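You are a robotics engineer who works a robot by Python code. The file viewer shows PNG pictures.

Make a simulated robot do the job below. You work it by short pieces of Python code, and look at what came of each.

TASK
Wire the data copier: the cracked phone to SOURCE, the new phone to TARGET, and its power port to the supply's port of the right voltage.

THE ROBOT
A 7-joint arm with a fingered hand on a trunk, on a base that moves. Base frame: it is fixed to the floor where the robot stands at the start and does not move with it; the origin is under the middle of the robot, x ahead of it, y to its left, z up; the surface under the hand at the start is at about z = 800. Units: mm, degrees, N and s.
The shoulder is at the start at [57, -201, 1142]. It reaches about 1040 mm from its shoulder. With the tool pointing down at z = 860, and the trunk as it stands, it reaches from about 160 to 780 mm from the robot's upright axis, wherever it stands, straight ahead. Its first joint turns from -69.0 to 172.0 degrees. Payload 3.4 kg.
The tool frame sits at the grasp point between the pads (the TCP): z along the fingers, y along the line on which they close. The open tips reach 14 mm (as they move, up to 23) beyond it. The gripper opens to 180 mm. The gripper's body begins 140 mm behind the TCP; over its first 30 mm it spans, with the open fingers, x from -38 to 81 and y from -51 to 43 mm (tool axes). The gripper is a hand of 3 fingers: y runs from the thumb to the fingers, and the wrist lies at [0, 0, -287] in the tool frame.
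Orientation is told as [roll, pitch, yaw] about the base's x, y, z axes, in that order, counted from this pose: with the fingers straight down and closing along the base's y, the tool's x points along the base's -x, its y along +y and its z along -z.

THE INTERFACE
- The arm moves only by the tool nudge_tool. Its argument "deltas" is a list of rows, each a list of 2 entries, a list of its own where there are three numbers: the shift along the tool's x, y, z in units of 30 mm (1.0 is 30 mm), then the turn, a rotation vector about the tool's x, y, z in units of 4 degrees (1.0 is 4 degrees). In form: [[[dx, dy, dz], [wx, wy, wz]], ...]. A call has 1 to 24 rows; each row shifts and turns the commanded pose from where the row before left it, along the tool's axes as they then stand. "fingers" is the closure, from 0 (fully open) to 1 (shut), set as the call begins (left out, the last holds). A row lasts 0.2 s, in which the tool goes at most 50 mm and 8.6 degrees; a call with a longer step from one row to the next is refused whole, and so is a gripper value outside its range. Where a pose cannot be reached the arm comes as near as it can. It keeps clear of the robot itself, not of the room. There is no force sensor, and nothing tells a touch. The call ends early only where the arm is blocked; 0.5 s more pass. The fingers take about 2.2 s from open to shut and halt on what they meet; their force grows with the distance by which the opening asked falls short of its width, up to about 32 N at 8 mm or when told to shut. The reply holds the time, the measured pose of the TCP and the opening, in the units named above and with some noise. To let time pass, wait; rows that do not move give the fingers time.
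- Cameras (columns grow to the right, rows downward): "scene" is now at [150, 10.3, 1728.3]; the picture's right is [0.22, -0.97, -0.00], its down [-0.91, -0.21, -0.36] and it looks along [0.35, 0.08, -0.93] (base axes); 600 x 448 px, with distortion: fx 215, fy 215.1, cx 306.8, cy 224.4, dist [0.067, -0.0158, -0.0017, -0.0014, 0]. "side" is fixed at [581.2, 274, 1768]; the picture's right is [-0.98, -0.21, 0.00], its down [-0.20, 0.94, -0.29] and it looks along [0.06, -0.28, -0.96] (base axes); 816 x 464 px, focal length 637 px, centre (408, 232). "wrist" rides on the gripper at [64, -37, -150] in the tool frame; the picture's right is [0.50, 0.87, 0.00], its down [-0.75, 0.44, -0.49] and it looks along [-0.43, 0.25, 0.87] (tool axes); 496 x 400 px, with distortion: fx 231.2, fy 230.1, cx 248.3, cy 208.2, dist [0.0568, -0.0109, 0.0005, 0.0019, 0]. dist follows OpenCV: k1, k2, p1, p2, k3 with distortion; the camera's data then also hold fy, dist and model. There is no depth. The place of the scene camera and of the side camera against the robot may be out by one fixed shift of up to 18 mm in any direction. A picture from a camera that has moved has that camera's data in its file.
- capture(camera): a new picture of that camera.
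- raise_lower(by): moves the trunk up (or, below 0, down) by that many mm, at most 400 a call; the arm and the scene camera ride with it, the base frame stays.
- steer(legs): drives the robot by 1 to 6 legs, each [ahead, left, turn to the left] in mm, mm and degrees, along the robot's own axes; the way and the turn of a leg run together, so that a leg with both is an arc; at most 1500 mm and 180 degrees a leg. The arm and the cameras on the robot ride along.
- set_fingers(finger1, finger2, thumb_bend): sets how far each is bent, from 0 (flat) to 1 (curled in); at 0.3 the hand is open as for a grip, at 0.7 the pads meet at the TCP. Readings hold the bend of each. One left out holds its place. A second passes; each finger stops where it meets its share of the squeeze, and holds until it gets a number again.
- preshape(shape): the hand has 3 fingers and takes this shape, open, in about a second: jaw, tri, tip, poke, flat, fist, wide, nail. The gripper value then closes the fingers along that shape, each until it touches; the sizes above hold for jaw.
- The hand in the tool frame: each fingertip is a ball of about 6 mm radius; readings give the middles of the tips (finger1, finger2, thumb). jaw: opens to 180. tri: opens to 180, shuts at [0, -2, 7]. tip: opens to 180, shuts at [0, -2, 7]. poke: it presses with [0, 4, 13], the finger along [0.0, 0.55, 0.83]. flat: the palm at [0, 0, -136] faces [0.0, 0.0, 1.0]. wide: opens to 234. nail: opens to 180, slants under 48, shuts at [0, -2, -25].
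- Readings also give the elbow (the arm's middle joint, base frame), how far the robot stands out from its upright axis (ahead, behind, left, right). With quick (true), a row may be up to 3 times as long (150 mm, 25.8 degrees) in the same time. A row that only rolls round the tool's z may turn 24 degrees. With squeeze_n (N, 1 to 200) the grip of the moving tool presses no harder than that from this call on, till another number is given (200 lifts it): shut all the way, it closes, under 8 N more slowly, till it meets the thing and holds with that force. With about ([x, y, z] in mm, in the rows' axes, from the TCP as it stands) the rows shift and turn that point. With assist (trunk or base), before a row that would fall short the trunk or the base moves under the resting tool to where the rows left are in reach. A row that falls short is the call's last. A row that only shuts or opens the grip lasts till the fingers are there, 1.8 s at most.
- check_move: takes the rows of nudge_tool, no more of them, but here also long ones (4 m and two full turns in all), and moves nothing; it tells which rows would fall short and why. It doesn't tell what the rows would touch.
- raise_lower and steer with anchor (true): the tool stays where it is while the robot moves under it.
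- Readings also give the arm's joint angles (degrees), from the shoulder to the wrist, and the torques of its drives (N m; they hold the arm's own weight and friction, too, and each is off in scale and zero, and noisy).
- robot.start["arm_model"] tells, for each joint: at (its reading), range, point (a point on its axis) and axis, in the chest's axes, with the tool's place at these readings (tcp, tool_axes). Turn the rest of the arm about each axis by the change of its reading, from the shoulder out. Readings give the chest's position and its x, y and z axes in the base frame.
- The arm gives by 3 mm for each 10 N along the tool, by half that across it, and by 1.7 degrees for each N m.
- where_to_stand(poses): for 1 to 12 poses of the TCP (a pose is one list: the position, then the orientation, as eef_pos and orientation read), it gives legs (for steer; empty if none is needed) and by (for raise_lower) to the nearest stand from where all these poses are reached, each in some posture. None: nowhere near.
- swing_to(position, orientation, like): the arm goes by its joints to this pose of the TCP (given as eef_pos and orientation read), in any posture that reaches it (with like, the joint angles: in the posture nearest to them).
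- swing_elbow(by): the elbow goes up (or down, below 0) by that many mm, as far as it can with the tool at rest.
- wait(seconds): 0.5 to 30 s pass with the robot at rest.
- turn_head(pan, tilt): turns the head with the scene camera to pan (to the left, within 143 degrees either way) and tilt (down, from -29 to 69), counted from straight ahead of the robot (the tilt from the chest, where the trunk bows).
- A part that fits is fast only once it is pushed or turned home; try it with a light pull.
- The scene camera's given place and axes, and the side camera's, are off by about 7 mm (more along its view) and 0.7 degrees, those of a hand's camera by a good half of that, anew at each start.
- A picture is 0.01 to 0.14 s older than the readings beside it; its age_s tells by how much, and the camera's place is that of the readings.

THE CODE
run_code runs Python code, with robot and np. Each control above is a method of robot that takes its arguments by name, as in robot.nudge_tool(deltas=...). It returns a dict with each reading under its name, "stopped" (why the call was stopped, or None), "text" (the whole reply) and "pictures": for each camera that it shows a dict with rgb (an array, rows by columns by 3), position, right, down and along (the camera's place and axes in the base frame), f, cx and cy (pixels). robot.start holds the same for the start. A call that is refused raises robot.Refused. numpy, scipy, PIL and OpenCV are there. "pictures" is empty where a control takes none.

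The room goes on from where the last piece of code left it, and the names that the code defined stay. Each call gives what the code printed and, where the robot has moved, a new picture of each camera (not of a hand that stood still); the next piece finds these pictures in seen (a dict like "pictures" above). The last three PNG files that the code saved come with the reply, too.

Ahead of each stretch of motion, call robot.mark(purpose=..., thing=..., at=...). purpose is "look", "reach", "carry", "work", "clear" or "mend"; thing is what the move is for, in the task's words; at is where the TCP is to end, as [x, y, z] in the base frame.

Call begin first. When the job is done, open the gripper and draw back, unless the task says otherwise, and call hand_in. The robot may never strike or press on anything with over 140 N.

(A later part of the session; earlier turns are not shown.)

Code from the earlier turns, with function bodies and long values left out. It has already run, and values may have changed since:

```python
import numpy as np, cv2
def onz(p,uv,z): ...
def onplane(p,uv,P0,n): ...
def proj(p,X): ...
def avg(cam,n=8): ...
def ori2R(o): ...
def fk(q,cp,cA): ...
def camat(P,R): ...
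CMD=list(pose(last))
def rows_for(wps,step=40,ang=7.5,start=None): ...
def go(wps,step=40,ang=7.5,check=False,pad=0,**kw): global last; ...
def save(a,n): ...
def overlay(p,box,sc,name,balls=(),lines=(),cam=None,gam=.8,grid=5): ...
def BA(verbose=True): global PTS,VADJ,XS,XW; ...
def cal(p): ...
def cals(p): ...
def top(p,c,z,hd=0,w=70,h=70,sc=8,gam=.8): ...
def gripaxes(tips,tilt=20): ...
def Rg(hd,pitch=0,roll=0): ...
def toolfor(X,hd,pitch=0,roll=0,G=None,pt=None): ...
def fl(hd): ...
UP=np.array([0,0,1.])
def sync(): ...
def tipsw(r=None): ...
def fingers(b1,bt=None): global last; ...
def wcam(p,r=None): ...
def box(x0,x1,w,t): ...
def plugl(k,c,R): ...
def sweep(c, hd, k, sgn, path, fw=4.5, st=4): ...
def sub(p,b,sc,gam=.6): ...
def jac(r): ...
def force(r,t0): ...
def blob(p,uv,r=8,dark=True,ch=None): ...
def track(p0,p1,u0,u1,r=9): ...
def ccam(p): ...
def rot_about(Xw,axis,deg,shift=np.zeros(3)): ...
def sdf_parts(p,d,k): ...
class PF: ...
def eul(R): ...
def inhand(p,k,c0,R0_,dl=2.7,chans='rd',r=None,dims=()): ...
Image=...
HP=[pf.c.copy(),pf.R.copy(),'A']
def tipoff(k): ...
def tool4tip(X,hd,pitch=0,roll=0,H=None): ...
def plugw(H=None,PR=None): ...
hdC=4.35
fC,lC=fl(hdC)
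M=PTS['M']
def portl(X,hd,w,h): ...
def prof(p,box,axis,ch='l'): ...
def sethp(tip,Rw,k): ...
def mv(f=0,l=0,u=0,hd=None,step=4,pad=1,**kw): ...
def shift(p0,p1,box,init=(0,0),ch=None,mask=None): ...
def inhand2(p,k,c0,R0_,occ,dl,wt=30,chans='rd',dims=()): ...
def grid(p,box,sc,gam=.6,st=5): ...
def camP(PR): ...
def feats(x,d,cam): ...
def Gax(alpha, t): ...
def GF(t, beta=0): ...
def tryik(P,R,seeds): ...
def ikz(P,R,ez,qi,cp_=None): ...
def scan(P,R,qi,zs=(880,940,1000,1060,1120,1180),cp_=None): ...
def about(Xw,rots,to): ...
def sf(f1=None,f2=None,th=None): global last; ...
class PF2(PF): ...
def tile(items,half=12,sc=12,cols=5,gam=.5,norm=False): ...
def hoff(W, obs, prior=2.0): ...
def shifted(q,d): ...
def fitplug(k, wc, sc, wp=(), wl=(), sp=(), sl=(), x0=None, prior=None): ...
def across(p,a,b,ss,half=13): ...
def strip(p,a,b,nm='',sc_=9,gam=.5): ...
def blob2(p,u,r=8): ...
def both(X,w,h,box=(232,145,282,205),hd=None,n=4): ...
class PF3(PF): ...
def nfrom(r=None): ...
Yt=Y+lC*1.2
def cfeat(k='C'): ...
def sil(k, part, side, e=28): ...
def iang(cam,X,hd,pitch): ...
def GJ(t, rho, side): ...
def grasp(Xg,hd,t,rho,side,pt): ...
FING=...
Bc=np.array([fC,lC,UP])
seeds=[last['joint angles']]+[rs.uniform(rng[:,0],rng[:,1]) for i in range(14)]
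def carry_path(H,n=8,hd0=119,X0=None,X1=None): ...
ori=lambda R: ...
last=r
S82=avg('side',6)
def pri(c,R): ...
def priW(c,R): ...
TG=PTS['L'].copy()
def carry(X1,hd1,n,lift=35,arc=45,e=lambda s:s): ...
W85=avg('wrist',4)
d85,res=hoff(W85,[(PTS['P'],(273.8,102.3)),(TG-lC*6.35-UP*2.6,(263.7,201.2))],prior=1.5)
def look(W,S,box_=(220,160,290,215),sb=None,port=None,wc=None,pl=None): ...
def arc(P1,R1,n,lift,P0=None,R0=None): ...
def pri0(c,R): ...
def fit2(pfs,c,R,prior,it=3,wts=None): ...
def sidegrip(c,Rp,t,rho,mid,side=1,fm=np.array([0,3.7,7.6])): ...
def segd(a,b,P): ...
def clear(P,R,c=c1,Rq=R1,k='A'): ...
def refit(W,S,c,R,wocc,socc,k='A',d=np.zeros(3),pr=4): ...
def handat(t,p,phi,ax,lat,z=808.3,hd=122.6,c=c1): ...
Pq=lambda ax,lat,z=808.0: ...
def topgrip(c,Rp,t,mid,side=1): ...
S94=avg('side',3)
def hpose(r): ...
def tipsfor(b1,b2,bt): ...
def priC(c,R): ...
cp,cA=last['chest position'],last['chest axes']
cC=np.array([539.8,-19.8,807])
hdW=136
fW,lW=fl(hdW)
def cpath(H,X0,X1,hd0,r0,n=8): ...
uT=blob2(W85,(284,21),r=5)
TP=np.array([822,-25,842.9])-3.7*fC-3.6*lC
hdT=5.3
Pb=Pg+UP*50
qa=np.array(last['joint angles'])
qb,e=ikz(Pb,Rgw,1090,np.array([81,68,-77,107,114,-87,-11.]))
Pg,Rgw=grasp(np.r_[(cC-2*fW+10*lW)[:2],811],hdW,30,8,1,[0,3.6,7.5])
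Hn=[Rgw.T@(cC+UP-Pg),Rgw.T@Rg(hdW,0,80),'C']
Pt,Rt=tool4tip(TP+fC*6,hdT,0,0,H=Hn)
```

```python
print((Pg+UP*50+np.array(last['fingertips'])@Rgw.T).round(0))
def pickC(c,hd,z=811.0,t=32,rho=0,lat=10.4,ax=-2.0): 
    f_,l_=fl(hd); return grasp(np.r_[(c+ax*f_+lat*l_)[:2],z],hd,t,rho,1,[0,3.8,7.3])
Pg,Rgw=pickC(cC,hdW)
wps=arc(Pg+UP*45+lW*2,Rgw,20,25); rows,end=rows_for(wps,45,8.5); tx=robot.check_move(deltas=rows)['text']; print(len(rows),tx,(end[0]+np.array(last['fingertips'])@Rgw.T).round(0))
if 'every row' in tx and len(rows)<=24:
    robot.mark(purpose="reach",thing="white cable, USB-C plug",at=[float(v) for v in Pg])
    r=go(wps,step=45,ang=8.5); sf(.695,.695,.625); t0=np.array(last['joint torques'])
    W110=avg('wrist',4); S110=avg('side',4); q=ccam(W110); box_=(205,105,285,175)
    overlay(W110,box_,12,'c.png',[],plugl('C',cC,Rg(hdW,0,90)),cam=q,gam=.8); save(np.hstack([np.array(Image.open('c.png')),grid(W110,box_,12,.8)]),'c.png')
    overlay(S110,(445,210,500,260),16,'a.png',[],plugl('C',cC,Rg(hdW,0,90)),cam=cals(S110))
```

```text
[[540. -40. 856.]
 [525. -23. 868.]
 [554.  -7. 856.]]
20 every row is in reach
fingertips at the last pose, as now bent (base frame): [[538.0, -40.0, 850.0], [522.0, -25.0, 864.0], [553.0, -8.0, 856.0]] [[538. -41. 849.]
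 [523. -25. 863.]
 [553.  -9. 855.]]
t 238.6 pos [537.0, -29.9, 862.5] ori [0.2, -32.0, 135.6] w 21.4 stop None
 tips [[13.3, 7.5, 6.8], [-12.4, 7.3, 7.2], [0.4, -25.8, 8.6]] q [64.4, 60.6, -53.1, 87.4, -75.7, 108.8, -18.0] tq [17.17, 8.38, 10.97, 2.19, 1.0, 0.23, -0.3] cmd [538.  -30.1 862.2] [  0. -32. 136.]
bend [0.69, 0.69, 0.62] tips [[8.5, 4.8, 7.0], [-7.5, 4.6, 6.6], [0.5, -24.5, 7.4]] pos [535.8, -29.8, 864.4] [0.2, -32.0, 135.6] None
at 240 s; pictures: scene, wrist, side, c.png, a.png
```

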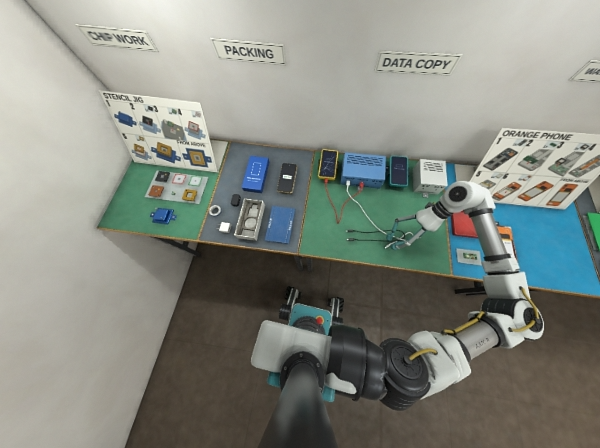

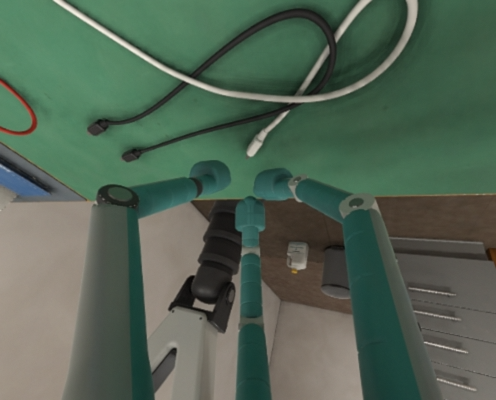

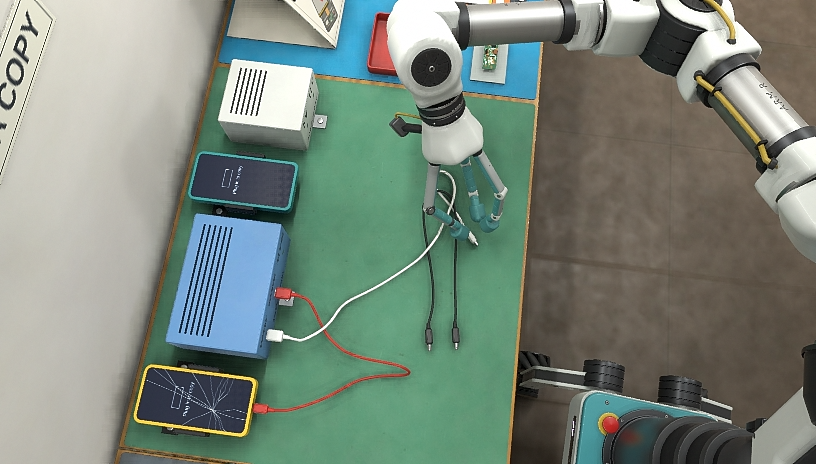

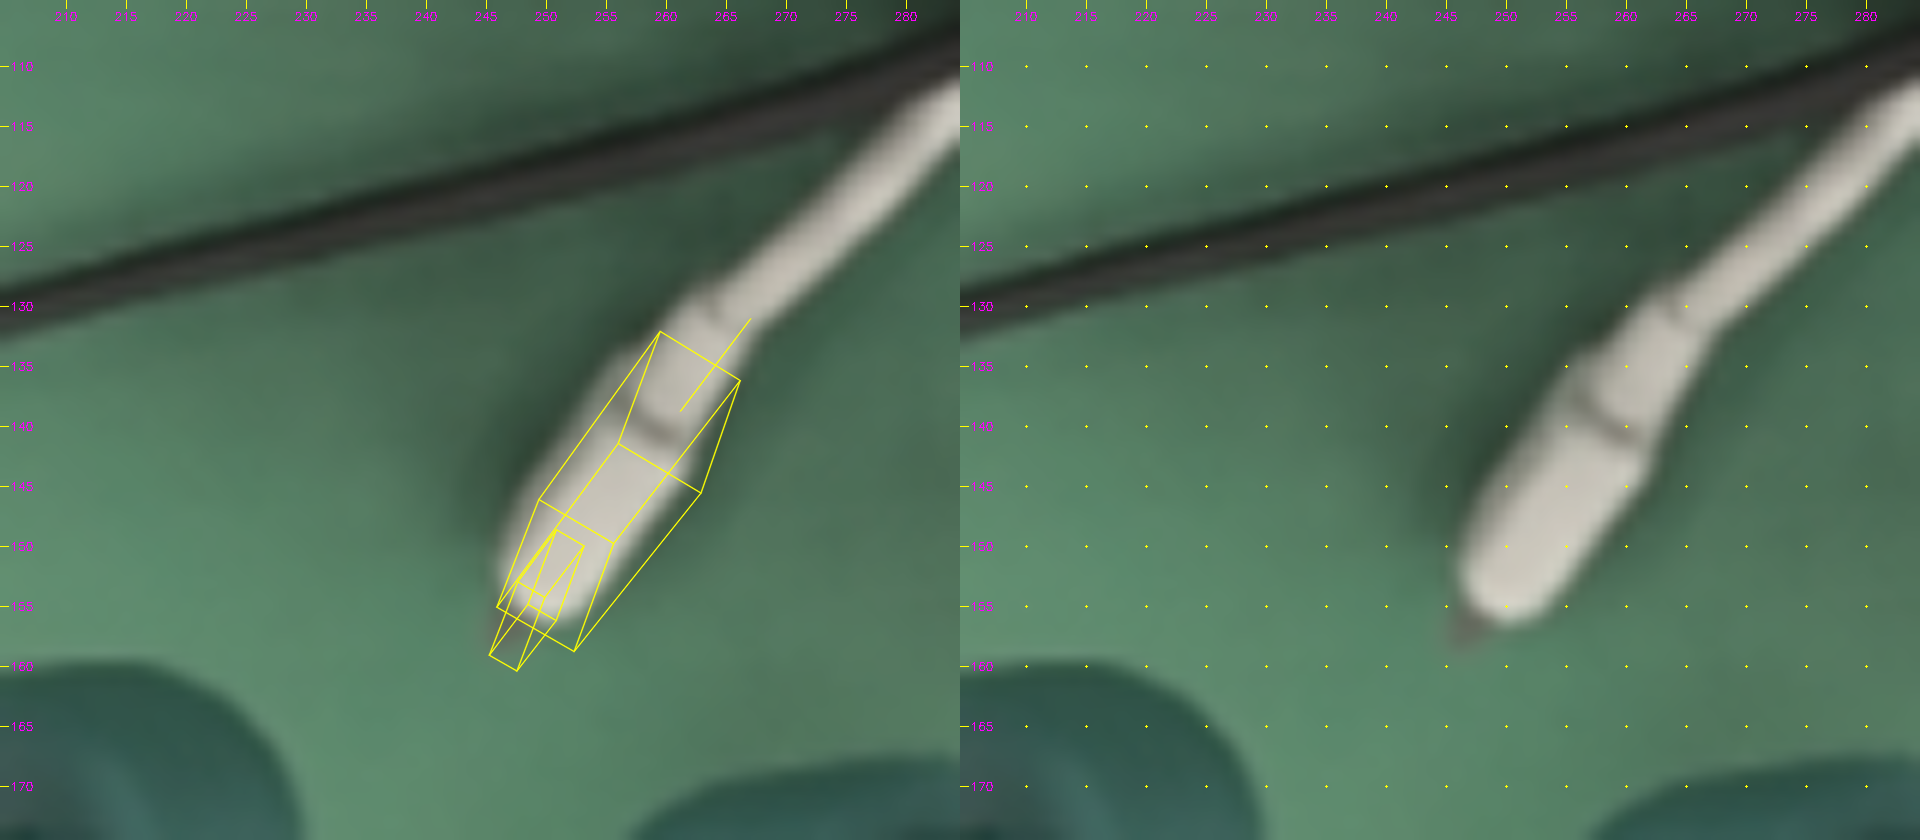

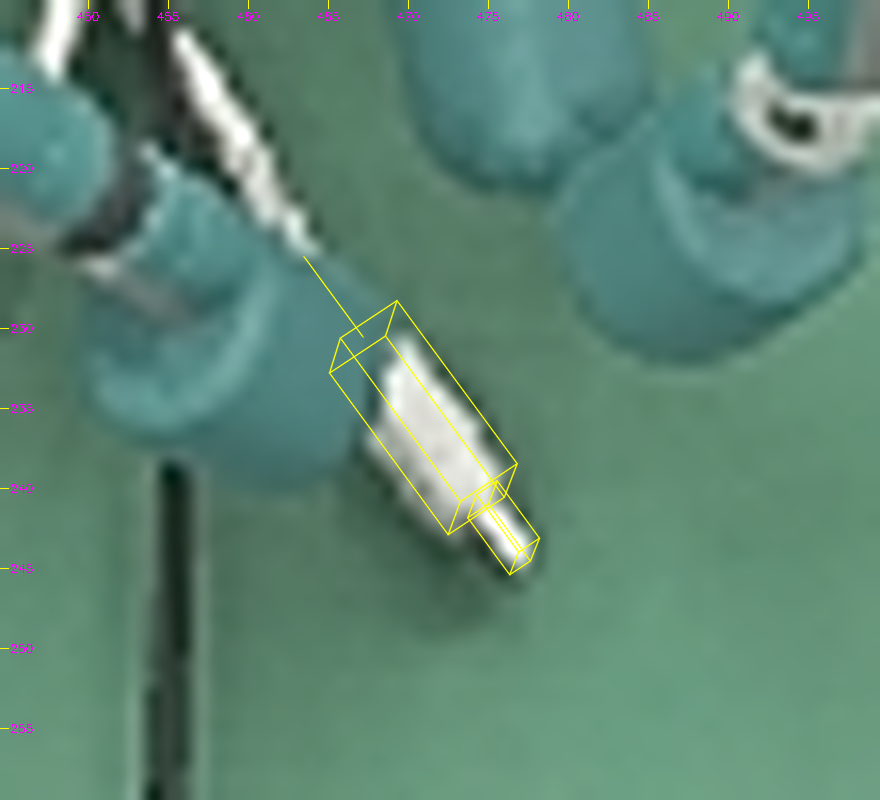

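```python
import inspect
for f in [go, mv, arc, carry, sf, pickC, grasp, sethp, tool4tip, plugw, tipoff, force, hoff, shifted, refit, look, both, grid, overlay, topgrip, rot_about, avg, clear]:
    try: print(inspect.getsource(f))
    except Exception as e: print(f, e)
print(CMD, HP)
```

```text
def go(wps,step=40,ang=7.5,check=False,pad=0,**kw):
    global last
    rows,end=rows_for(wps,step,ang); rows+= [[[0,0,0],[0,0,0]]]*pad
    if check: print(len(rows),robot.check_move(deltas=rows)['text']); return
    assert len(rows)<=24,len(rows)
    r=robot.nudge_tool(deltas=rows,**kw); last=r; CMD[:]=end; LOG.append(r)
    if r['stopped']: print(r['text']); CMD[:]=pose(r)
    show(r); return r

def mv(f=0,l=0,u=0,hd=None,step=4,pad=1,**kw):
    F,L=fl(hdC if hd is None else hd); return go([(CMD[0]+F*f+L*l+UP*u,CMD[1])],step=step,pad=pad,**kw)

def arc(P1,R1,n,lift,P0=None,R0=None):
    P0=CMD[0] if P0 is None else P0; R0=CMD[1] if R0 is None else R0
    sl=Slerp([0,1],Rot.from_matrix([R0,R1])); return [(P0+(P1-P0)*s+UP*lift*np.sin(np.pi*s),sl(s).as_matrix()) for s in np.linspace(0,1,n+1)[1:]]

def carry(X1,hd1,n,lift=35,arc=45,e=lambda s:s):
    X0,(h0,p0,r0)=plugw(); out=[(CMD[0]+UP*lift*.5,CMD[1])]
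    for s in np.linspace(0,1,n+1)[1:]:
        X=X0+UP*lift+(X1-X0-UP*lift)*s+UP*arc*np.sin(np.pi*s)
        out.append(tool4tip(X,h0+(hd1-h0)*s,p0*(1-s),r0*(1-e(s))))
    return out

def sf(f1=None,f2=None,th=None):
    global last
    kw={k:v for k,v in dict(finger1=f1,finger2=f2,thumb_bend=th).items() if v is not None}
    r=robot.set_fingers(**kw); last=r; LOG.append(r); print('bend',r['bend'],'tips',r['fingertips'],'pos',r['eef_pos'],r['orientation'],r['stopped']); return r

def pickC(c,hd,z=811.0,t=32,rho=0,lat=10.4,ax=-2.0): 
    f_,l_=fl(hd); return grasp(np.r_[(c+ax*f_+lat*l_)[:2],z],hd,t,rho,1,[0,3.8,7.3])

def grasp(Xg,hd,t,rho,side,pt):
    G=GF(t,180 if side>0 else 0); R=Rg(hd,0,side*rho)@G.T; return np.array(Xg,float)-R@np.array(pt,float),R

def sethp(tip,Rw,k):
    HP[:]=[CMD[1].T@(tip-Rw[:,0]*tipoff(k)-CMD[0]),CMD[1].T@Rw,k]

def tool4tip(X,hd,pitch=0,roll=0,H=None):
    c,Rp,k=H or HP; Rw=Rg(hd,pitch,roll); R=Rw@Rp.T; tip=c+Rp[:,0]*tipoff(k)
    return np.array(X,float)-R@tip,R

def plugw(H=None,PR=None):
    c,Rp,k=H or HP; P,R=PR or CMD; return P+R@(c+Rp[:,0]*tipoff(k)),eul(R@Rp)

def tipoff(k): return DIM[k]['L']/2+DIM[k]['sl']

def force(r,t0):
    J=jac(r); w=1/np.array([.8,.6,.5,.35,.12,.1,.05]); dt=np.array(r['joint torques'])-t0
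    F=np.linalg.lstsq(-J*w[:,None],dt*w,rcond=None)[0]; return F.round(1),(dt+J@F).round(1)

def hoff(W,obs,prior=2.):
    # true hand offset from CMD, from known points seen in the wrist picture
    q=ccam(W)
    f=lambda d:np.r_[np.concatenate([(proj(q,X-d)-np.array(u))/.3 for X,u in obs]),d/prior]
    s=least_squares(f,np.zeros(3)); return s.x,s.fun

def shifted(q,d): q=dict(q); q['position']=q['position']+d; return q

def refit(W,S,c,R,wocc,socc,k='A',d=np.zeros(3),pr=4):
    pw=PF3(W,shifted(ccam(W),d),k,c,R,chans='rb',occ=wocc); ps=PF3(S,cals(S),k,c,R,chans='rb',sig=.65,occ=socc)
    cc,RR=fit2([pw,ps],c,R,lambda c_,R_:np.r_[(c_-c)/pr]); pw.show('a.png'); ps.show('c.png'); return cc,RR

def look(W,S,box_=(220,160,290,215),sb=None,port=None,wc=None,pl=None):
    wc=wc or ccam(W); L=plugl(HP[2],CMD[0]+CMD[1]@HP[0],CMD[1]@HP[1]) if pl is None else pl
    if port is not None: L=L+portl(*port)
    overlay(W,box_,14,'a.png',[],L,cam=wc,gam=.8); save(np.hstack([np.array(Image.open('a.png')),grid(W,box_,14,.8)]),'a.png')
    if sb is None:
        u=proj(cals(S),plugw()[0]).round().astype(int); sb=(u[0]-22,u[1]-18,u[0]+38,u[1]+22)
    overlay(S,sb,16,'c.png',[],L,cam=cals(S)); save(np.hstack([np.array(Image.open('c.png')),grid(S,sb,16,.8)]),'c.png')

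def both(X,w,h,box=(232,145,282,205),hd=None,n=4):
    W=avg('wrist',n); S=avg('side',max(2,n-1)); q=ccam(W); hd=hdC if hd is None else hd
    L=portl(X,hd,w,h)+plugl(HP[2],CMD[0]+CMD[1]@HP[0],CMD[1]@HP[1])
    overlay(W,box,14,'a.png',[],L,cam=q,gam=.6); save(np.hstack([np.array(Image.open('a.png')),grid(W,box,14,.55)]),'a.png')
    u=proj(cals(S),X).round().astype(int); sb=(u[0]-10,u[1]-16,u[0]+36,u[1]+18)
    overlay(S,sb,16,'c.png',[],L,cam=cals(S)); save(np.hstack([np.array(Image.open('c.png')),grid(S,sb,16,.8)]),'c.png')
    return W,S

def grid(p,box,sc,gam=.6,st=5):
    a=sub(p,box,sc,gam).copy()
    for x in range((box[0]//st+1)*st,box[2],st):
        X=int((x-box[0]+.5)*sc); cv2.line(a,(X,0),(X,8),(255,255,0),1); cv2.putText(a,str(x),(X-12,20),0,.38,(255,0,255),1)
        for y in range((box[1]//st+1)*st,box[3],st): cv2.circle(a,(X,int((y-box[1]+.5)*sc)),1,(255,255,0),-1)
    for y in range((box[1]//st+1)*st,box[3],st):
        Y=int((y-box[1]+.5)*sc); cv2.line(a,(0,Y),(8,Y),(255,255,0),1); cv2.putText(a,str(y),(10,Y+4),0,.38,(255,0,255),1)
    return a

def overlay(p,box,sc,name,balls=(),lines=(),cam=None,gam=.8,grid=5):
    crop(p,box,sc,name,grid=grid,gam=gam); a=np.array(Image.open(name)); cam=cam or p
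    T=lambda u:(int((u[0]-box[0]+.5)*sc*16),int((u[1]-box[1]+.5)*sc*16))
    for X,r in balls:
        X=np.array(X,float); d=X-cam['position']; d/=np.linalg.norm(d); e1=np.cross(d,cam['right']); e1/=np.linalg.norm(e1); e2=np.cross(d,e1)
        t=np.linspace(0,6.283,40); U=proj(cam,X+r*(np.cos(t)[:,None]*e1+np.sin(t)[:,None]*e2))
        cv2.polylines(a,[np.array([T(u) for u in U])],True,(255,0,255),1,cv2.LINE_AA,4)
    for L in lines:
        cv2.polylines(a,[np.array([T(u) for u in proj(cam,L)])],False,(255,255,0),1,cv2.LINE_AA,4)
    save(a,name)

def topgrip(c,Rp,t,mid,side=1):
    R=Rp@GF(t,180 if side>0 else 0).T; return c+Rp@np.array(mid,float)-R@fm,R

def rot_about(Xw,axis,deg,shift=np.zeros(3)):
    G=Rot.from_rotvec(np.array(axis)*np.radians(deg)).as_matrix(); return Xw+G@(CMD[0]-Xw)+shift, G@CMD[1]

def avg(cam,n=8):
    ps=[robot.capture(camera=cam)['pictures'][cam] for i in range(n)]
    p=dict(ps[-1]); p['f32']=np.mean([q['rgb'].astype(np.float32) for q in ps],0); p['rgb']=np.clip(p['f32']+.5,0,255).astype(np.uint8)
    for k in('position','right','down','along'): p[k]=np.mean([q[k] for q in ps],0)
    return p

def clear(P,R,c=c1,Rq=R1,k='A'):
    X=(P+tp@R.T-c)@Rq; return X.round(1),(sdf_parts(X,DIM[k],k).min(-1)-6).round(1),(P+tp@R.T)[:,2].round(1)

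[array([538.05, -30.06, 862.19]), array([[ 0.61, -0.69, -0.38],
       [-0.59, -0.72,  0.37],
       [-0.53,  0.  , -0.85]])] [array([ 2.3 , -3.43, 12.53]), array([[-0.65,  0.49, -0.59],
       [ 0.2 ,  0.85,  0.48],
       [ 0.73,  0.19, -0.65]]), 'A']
at 240 s; pictures: none, as the robot has not moved
```

```python
W=avg('wrist',4); S=avg('side',3)
save(W['rgb'],'b.png')
RC=Rg(hdW,0,90)
L=plugl('C',cC,RC)
u=proj(ccam(W),cC); print(u)
b=(int(u[0])-30,int(u[1])-25,int(u[0])+30,int(u[1])+25)
look(W,S,b,sb=tuple((proj(cals(S),cC).round().astype(int)[[0,1,0,1]]+[-25,-22,25,22])),pl=L)
print(Pg,ori(Rgw),last['eef_pos'],last['fingertips'])
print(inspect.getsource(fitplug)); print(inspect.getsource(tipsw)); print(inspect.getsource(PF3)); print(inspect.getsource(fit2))
```

```text
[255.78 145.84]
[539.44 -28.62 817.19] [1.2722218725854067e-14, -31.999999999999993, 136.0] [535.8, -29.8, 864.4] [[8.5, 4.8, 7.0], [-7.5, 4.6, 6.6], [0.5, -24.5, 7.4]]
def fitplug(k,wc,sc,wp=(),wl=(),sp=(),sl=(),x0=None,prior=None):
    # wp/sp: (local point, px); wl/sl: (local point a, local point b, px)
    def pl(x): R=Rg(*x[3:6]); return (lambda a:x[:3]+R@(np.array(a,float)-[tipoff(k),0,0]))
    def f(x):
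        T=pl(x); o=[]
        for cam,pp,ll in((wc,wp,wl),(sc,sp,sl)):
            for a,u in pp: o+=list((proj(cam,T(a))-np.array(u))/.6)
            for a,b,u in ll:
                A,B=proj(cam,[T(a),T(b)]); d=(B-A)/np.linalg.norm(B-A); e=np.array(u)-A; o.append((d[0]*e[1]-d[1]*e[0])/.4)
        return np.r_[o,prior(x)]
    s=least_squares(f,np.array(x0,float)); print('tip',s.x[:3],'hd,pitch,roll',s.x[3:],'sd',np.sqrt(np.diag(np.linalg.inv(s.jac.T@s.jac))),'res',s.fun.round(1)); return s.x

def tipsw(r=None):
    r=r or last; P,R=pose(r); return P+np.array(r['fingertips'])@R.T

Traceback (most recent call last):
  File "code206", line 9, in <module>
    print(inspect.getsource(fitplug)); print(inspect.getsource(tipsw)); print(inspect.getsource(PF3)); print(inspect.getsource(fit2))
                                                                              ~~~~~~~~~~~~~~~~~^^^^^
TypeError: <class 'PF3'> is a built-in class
at 240 s; pictures: b.png, a.png, c.png
```

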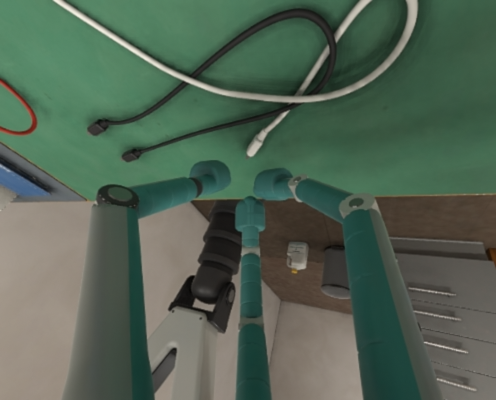

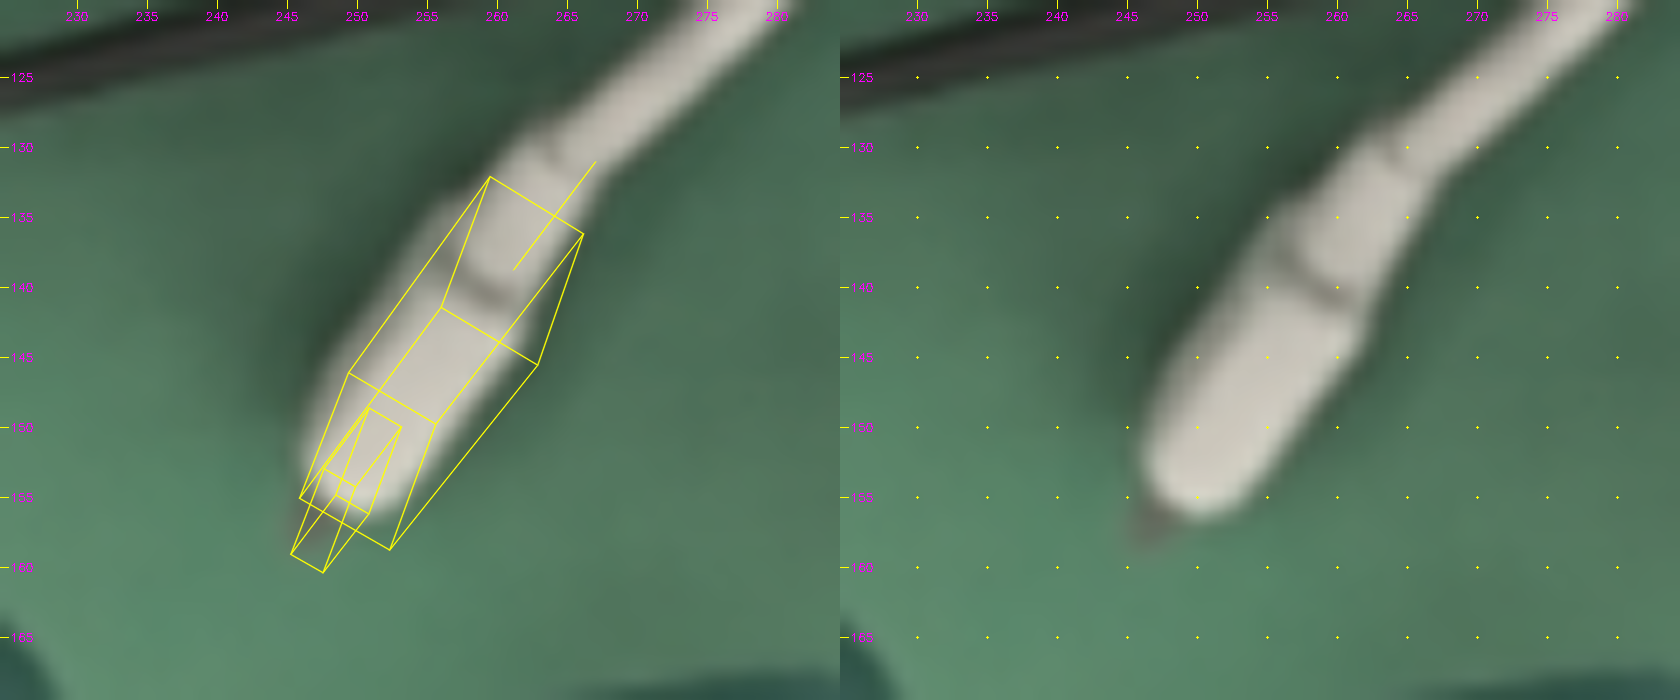

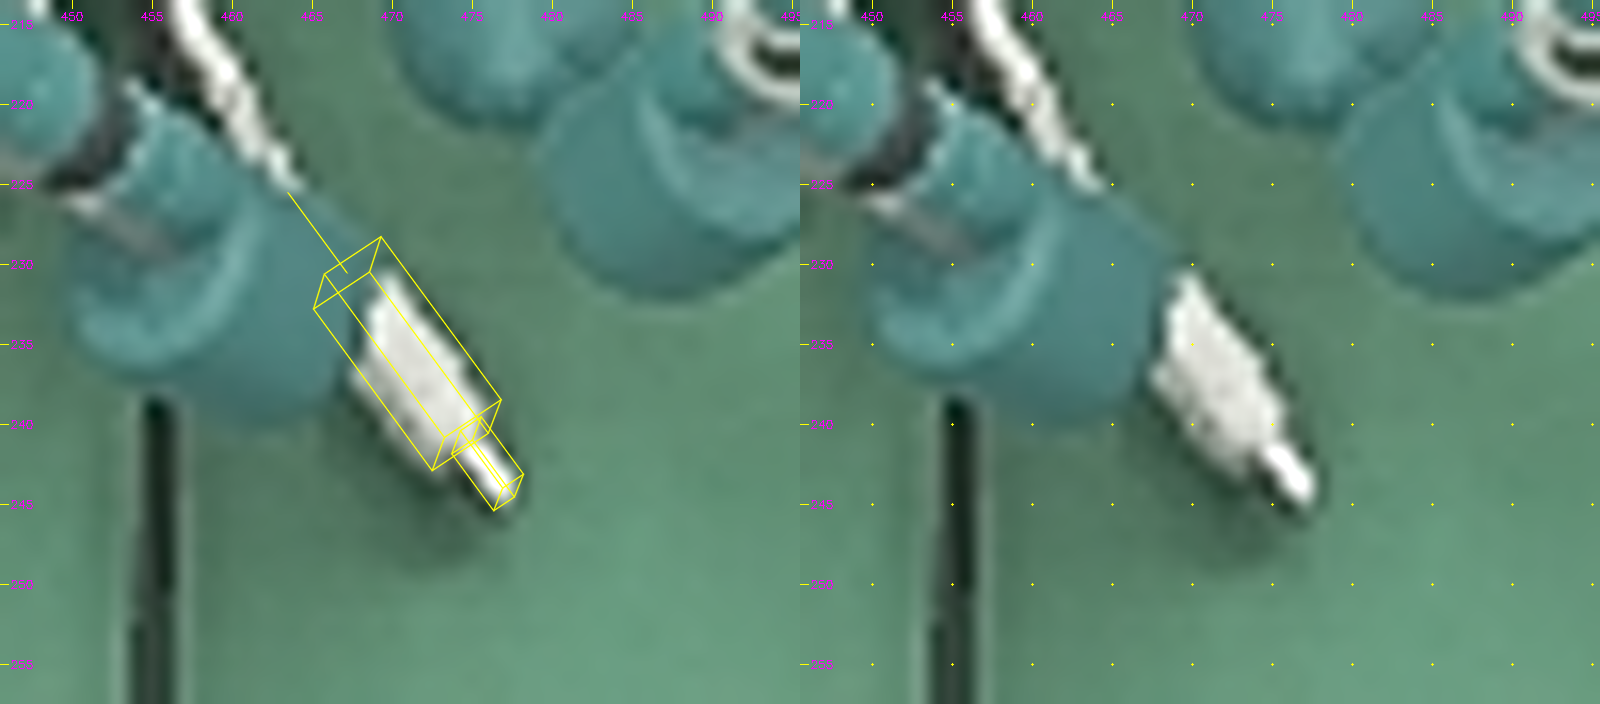

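```python
robot.mark(purpose='reach',thing='white cable, USB-C plug',at=[float(v) for v in Pg])
dd=-1.2*lW-0.8*fW
r=go([(Pg+dd+UP*14+1.5*lW,Rgw,16),(Pg+dd+UP*0.5,Rgw,5)],pad=1,squeeze_n=21)
print(force(r,t0)); print(tipsw().round(1))
W=avg('wrist',4); S=avg('side',3); save(W['rgb'],'b.png')
u=proj(ccam(W),cC); b=(int(u[0])-30,int(u[1])-25,int(u[0])+30,int(u[1])+25)
look(W,S,b,sb=tuple((proj(cals(S),cC).round().astype(int)[[0,1,0,1]]+[-25,-22,25,22])),pl=L)
```

```text
t 241.1 pos [541.3, -27.6, 818.1] ori [0.1, -32.1, 135.6] w 15.0 stop None
 tips [[8.5, 4.8, 7.0], [-7.5, 4.6, 6.6], [0.5, -24.5, 7.4]] q [63.9, 60.8, -58.8, 85.7, -76.4, 103.3, -21.5] tq [16.23, 7.62, 11.27, 1.65, 0.98, 0.08, -0.3] cmd [540.8 -28.3 817.7] [  0. -32. 136.]
(array([-0.2,  0.2,  0.2]), array([-0.2, -0.3,  0.1, -0.2,  0. ,  0. , -0. ]))
[[540.4 -33.5 807.7]
 [531.  -24.  816.5]
 [555.9  -7.6 811.5]]
at 241 s; pictures: scene, wrist, side, b.png, a.png, c.png
```

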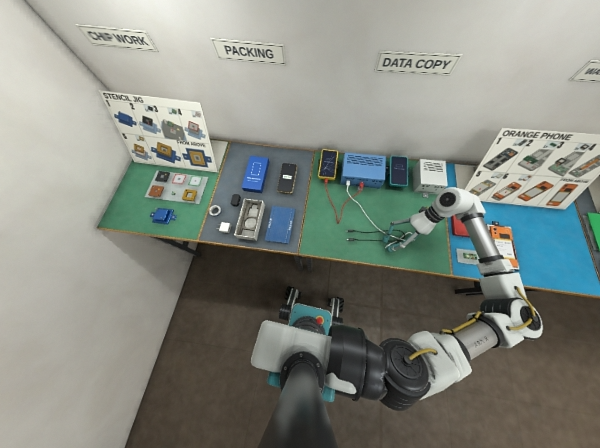

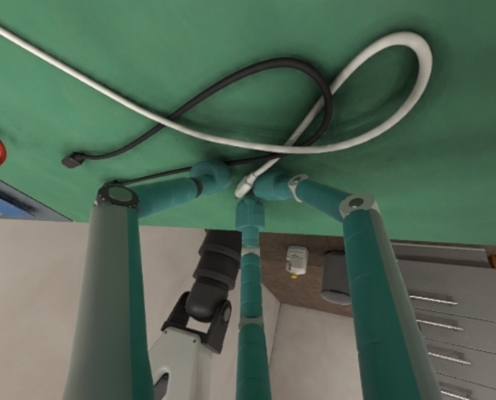

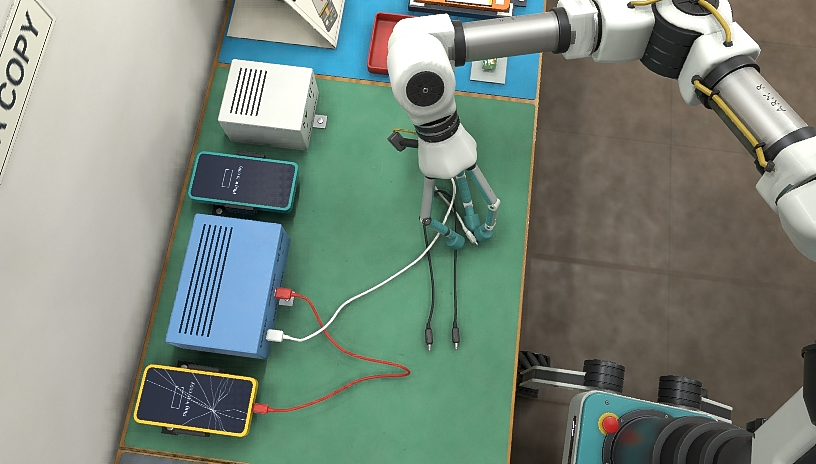

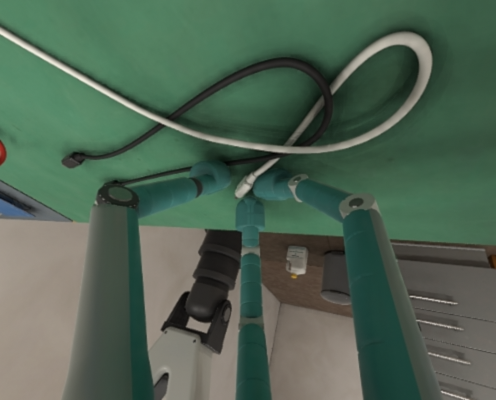

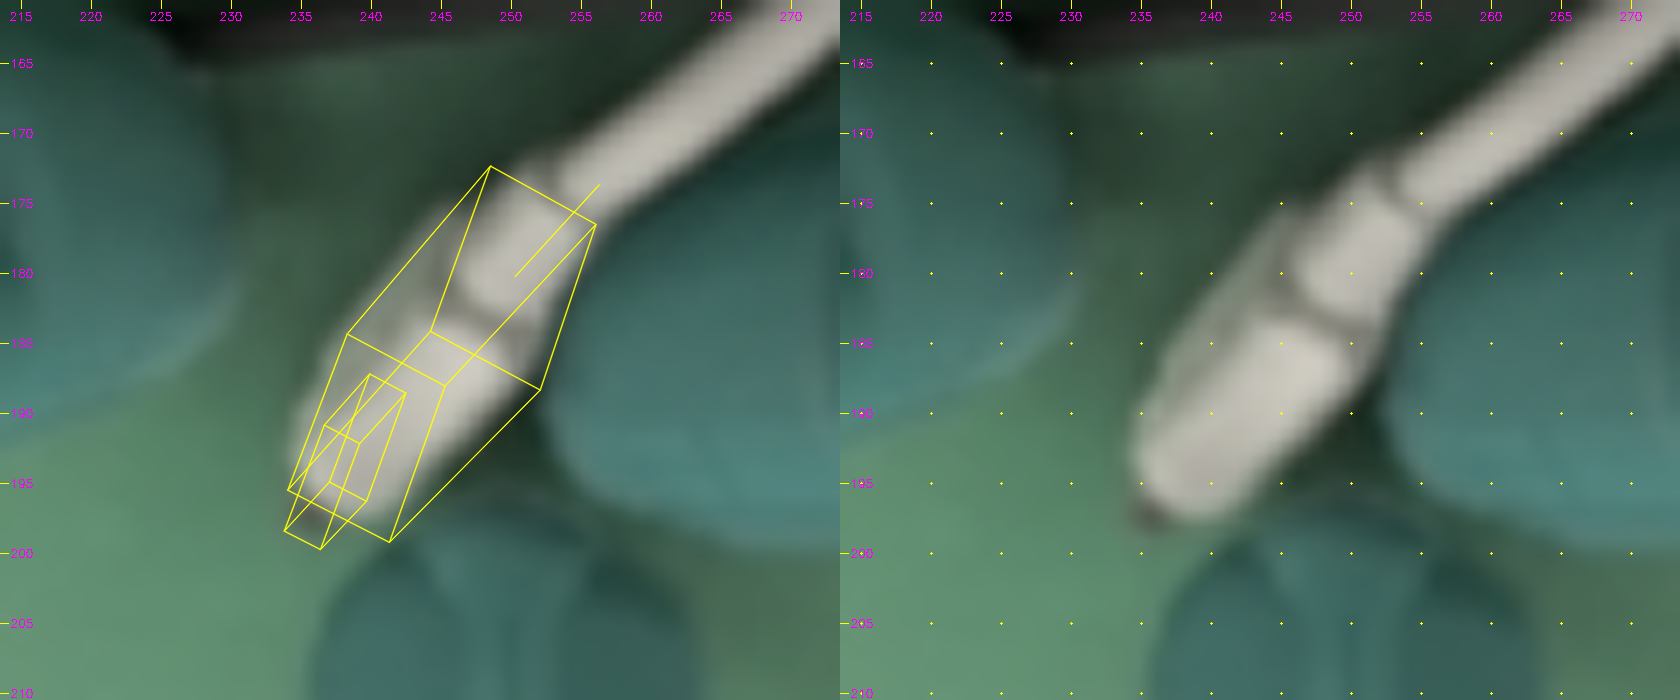

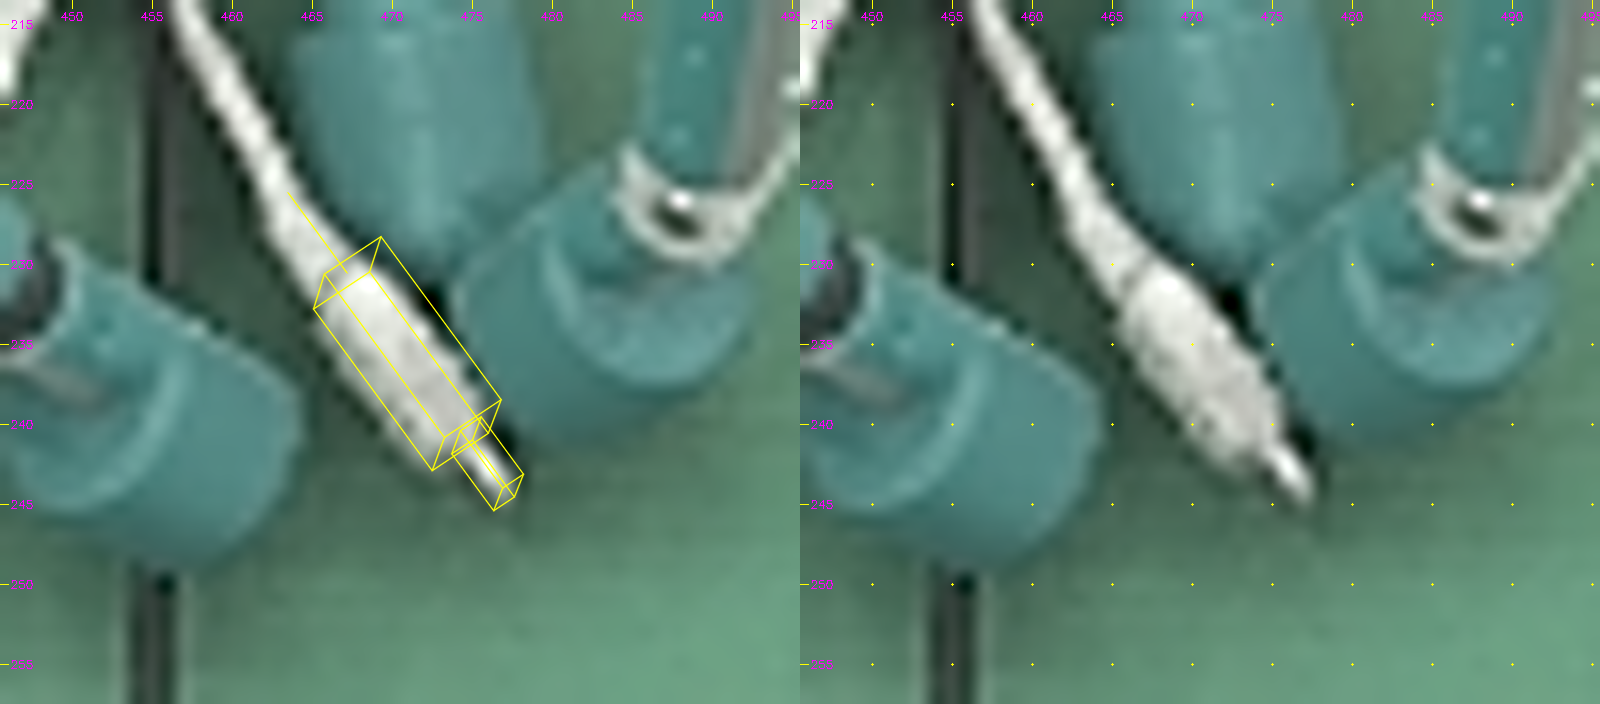

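```python
r=sf(.705,.705,.715)
print(force(r,t0))
W=avg('wrist',4); S=avg('side',3); save(W['rgb'],'b.png')
look(W,S,b,sb=tuple((proj(cals(S),cC).round().astype(int)[[0,1,0,1]]+[-25,-22,25,22])),pl=L)
```

```text
bend [0.69, 0.69, 0.7] tips [[6.2, 5.8, 7.8], [-6.2, 6.6, 7.5], [0.0, -8.5, 7.4]] pos [541.3, -25.1, 818.0] [0.0, -32.0, 135.7] None
(array([1.2, 0.9, 2.1]), array([ 0. ,  0.3, -0. ,  0.2, -0. , -0. , -0. ]))
at 242 s; pictures: scene, wrist, side, b.png, a.png, c.png
```

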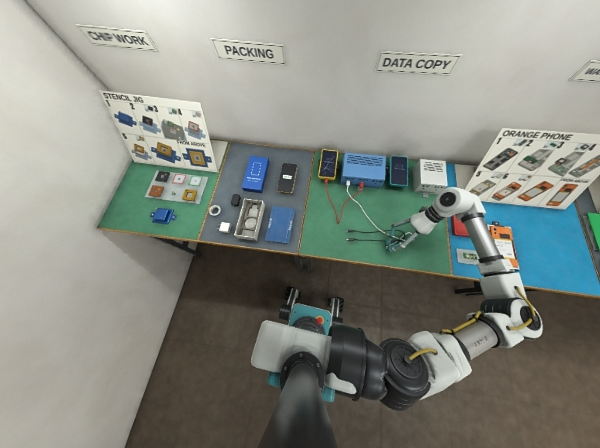

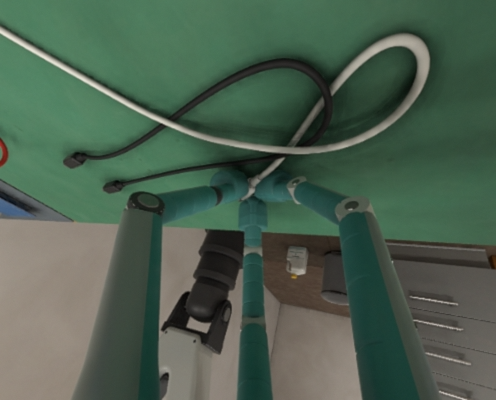

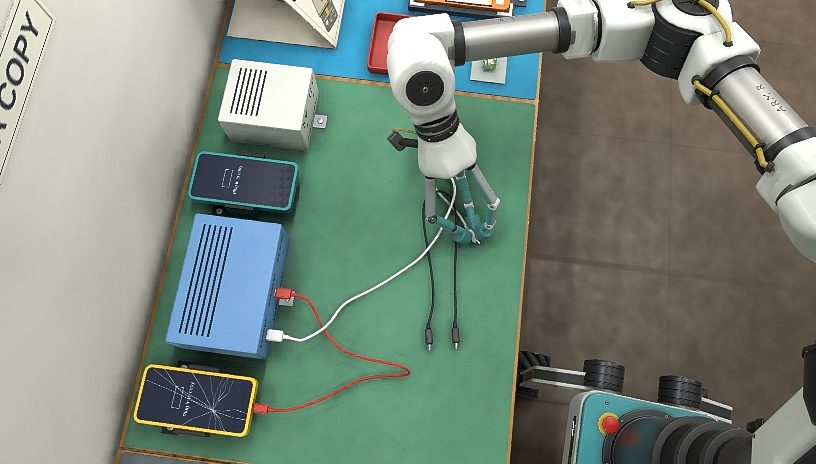

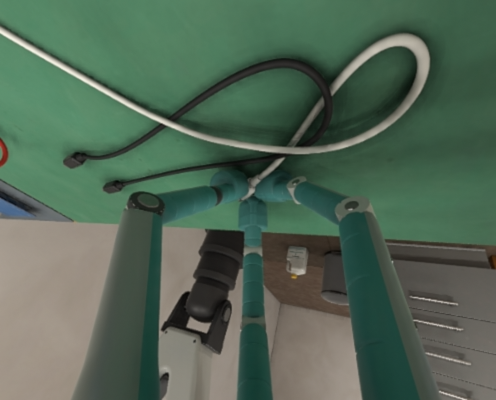

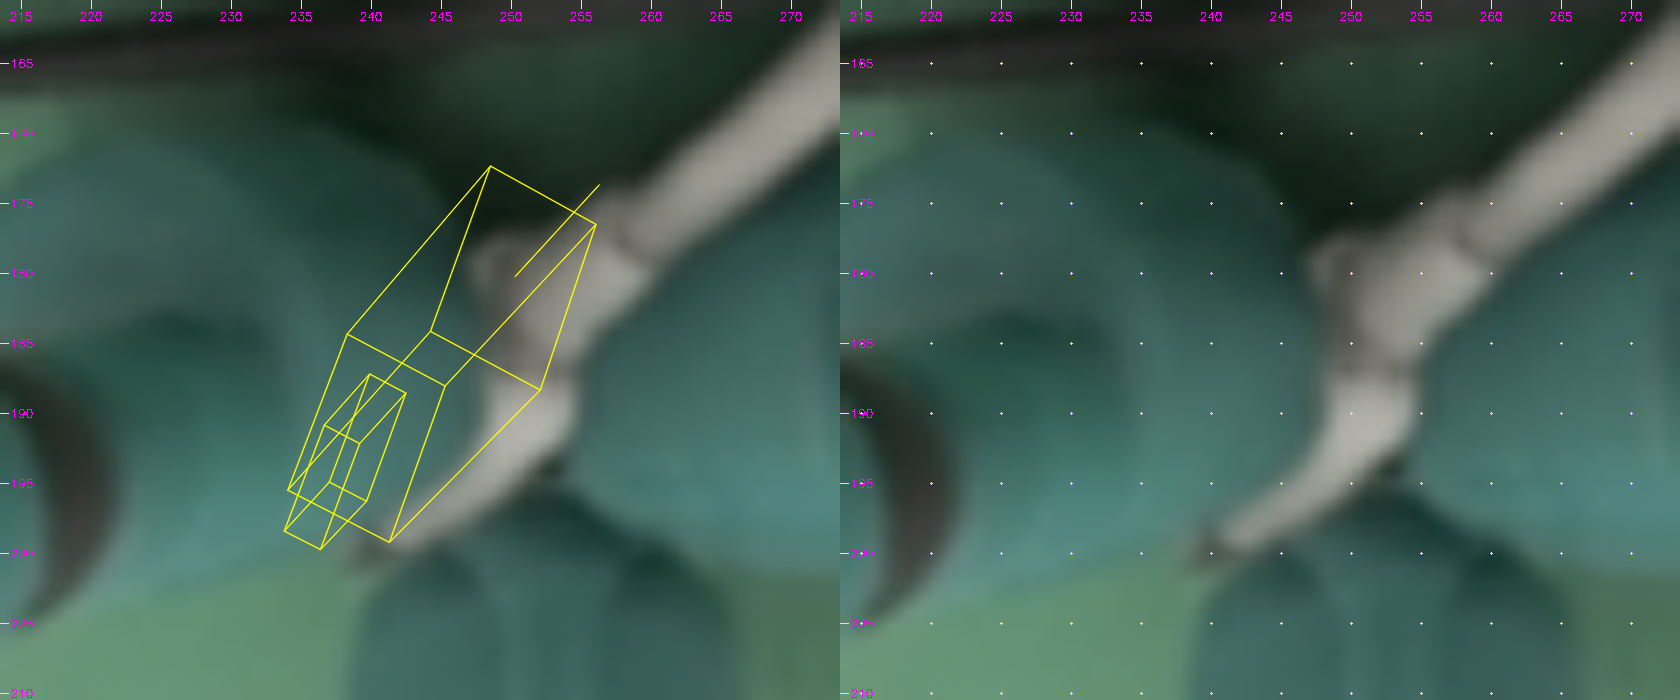

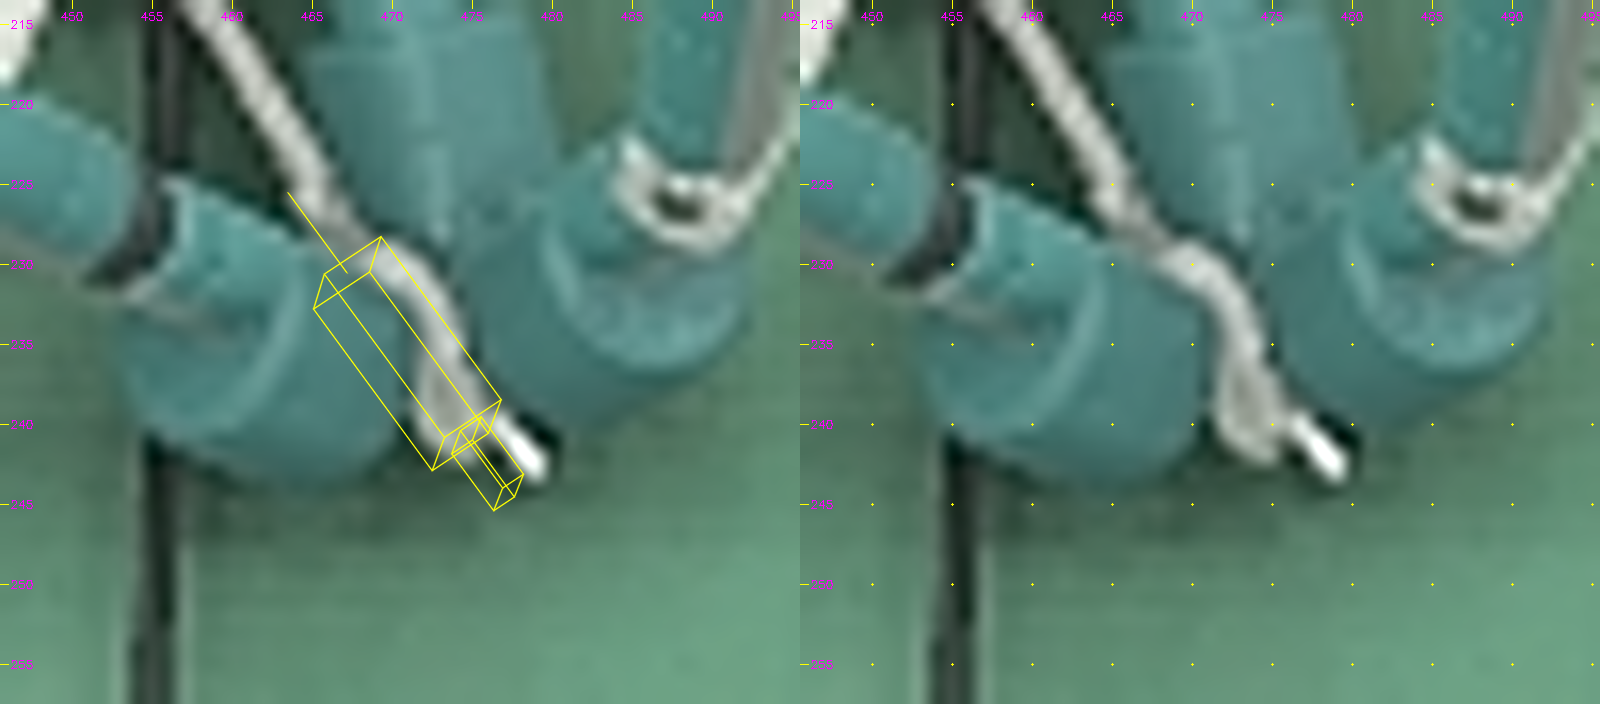

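```python
wc=ccam(W); sc=cals(S)
c0=cC+2.6*lW
for rl in (75,):
    R0=Rg(135,0,rl)
    look(W,S,b,sb=tuple((proj(cals(S),cC).round().astype(int)[[0,1,0,1]]+[-25,-22,25,22])),pl=plugl('C',c0,R0))
```

```text
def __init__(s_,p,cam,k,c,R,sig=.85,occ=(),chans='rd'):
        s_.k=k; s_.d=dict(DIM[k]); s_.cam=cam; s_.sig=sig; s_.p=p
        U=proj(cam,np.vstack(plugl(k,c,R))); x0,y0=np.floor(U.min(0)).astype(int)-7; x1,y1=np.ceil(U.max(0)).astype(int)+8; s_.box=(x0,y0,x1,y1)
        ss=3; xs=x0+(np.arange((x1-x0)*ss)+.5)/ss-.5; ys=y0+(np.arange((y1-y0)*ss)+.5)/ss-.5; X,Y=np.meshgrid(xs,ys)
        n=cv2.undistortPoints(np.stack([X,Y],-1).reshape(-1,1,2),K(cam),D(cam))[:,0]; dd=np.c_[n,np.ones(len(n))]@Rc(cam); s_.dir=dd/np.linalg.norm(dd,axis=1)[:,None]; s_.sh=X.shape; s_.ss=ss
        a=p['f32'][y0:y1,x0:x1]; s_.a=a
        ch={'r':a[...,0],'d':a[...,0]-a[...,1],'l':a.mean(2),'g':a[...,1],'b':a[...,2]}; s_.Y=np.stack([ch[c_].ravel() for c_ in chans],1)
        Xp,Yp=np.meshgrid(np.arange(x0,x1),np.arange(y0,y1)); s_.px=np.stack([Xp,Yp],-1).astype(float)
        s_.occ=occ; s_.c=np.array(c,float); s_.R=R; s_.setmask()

at 242 s; pictures: a.png, c.png
```

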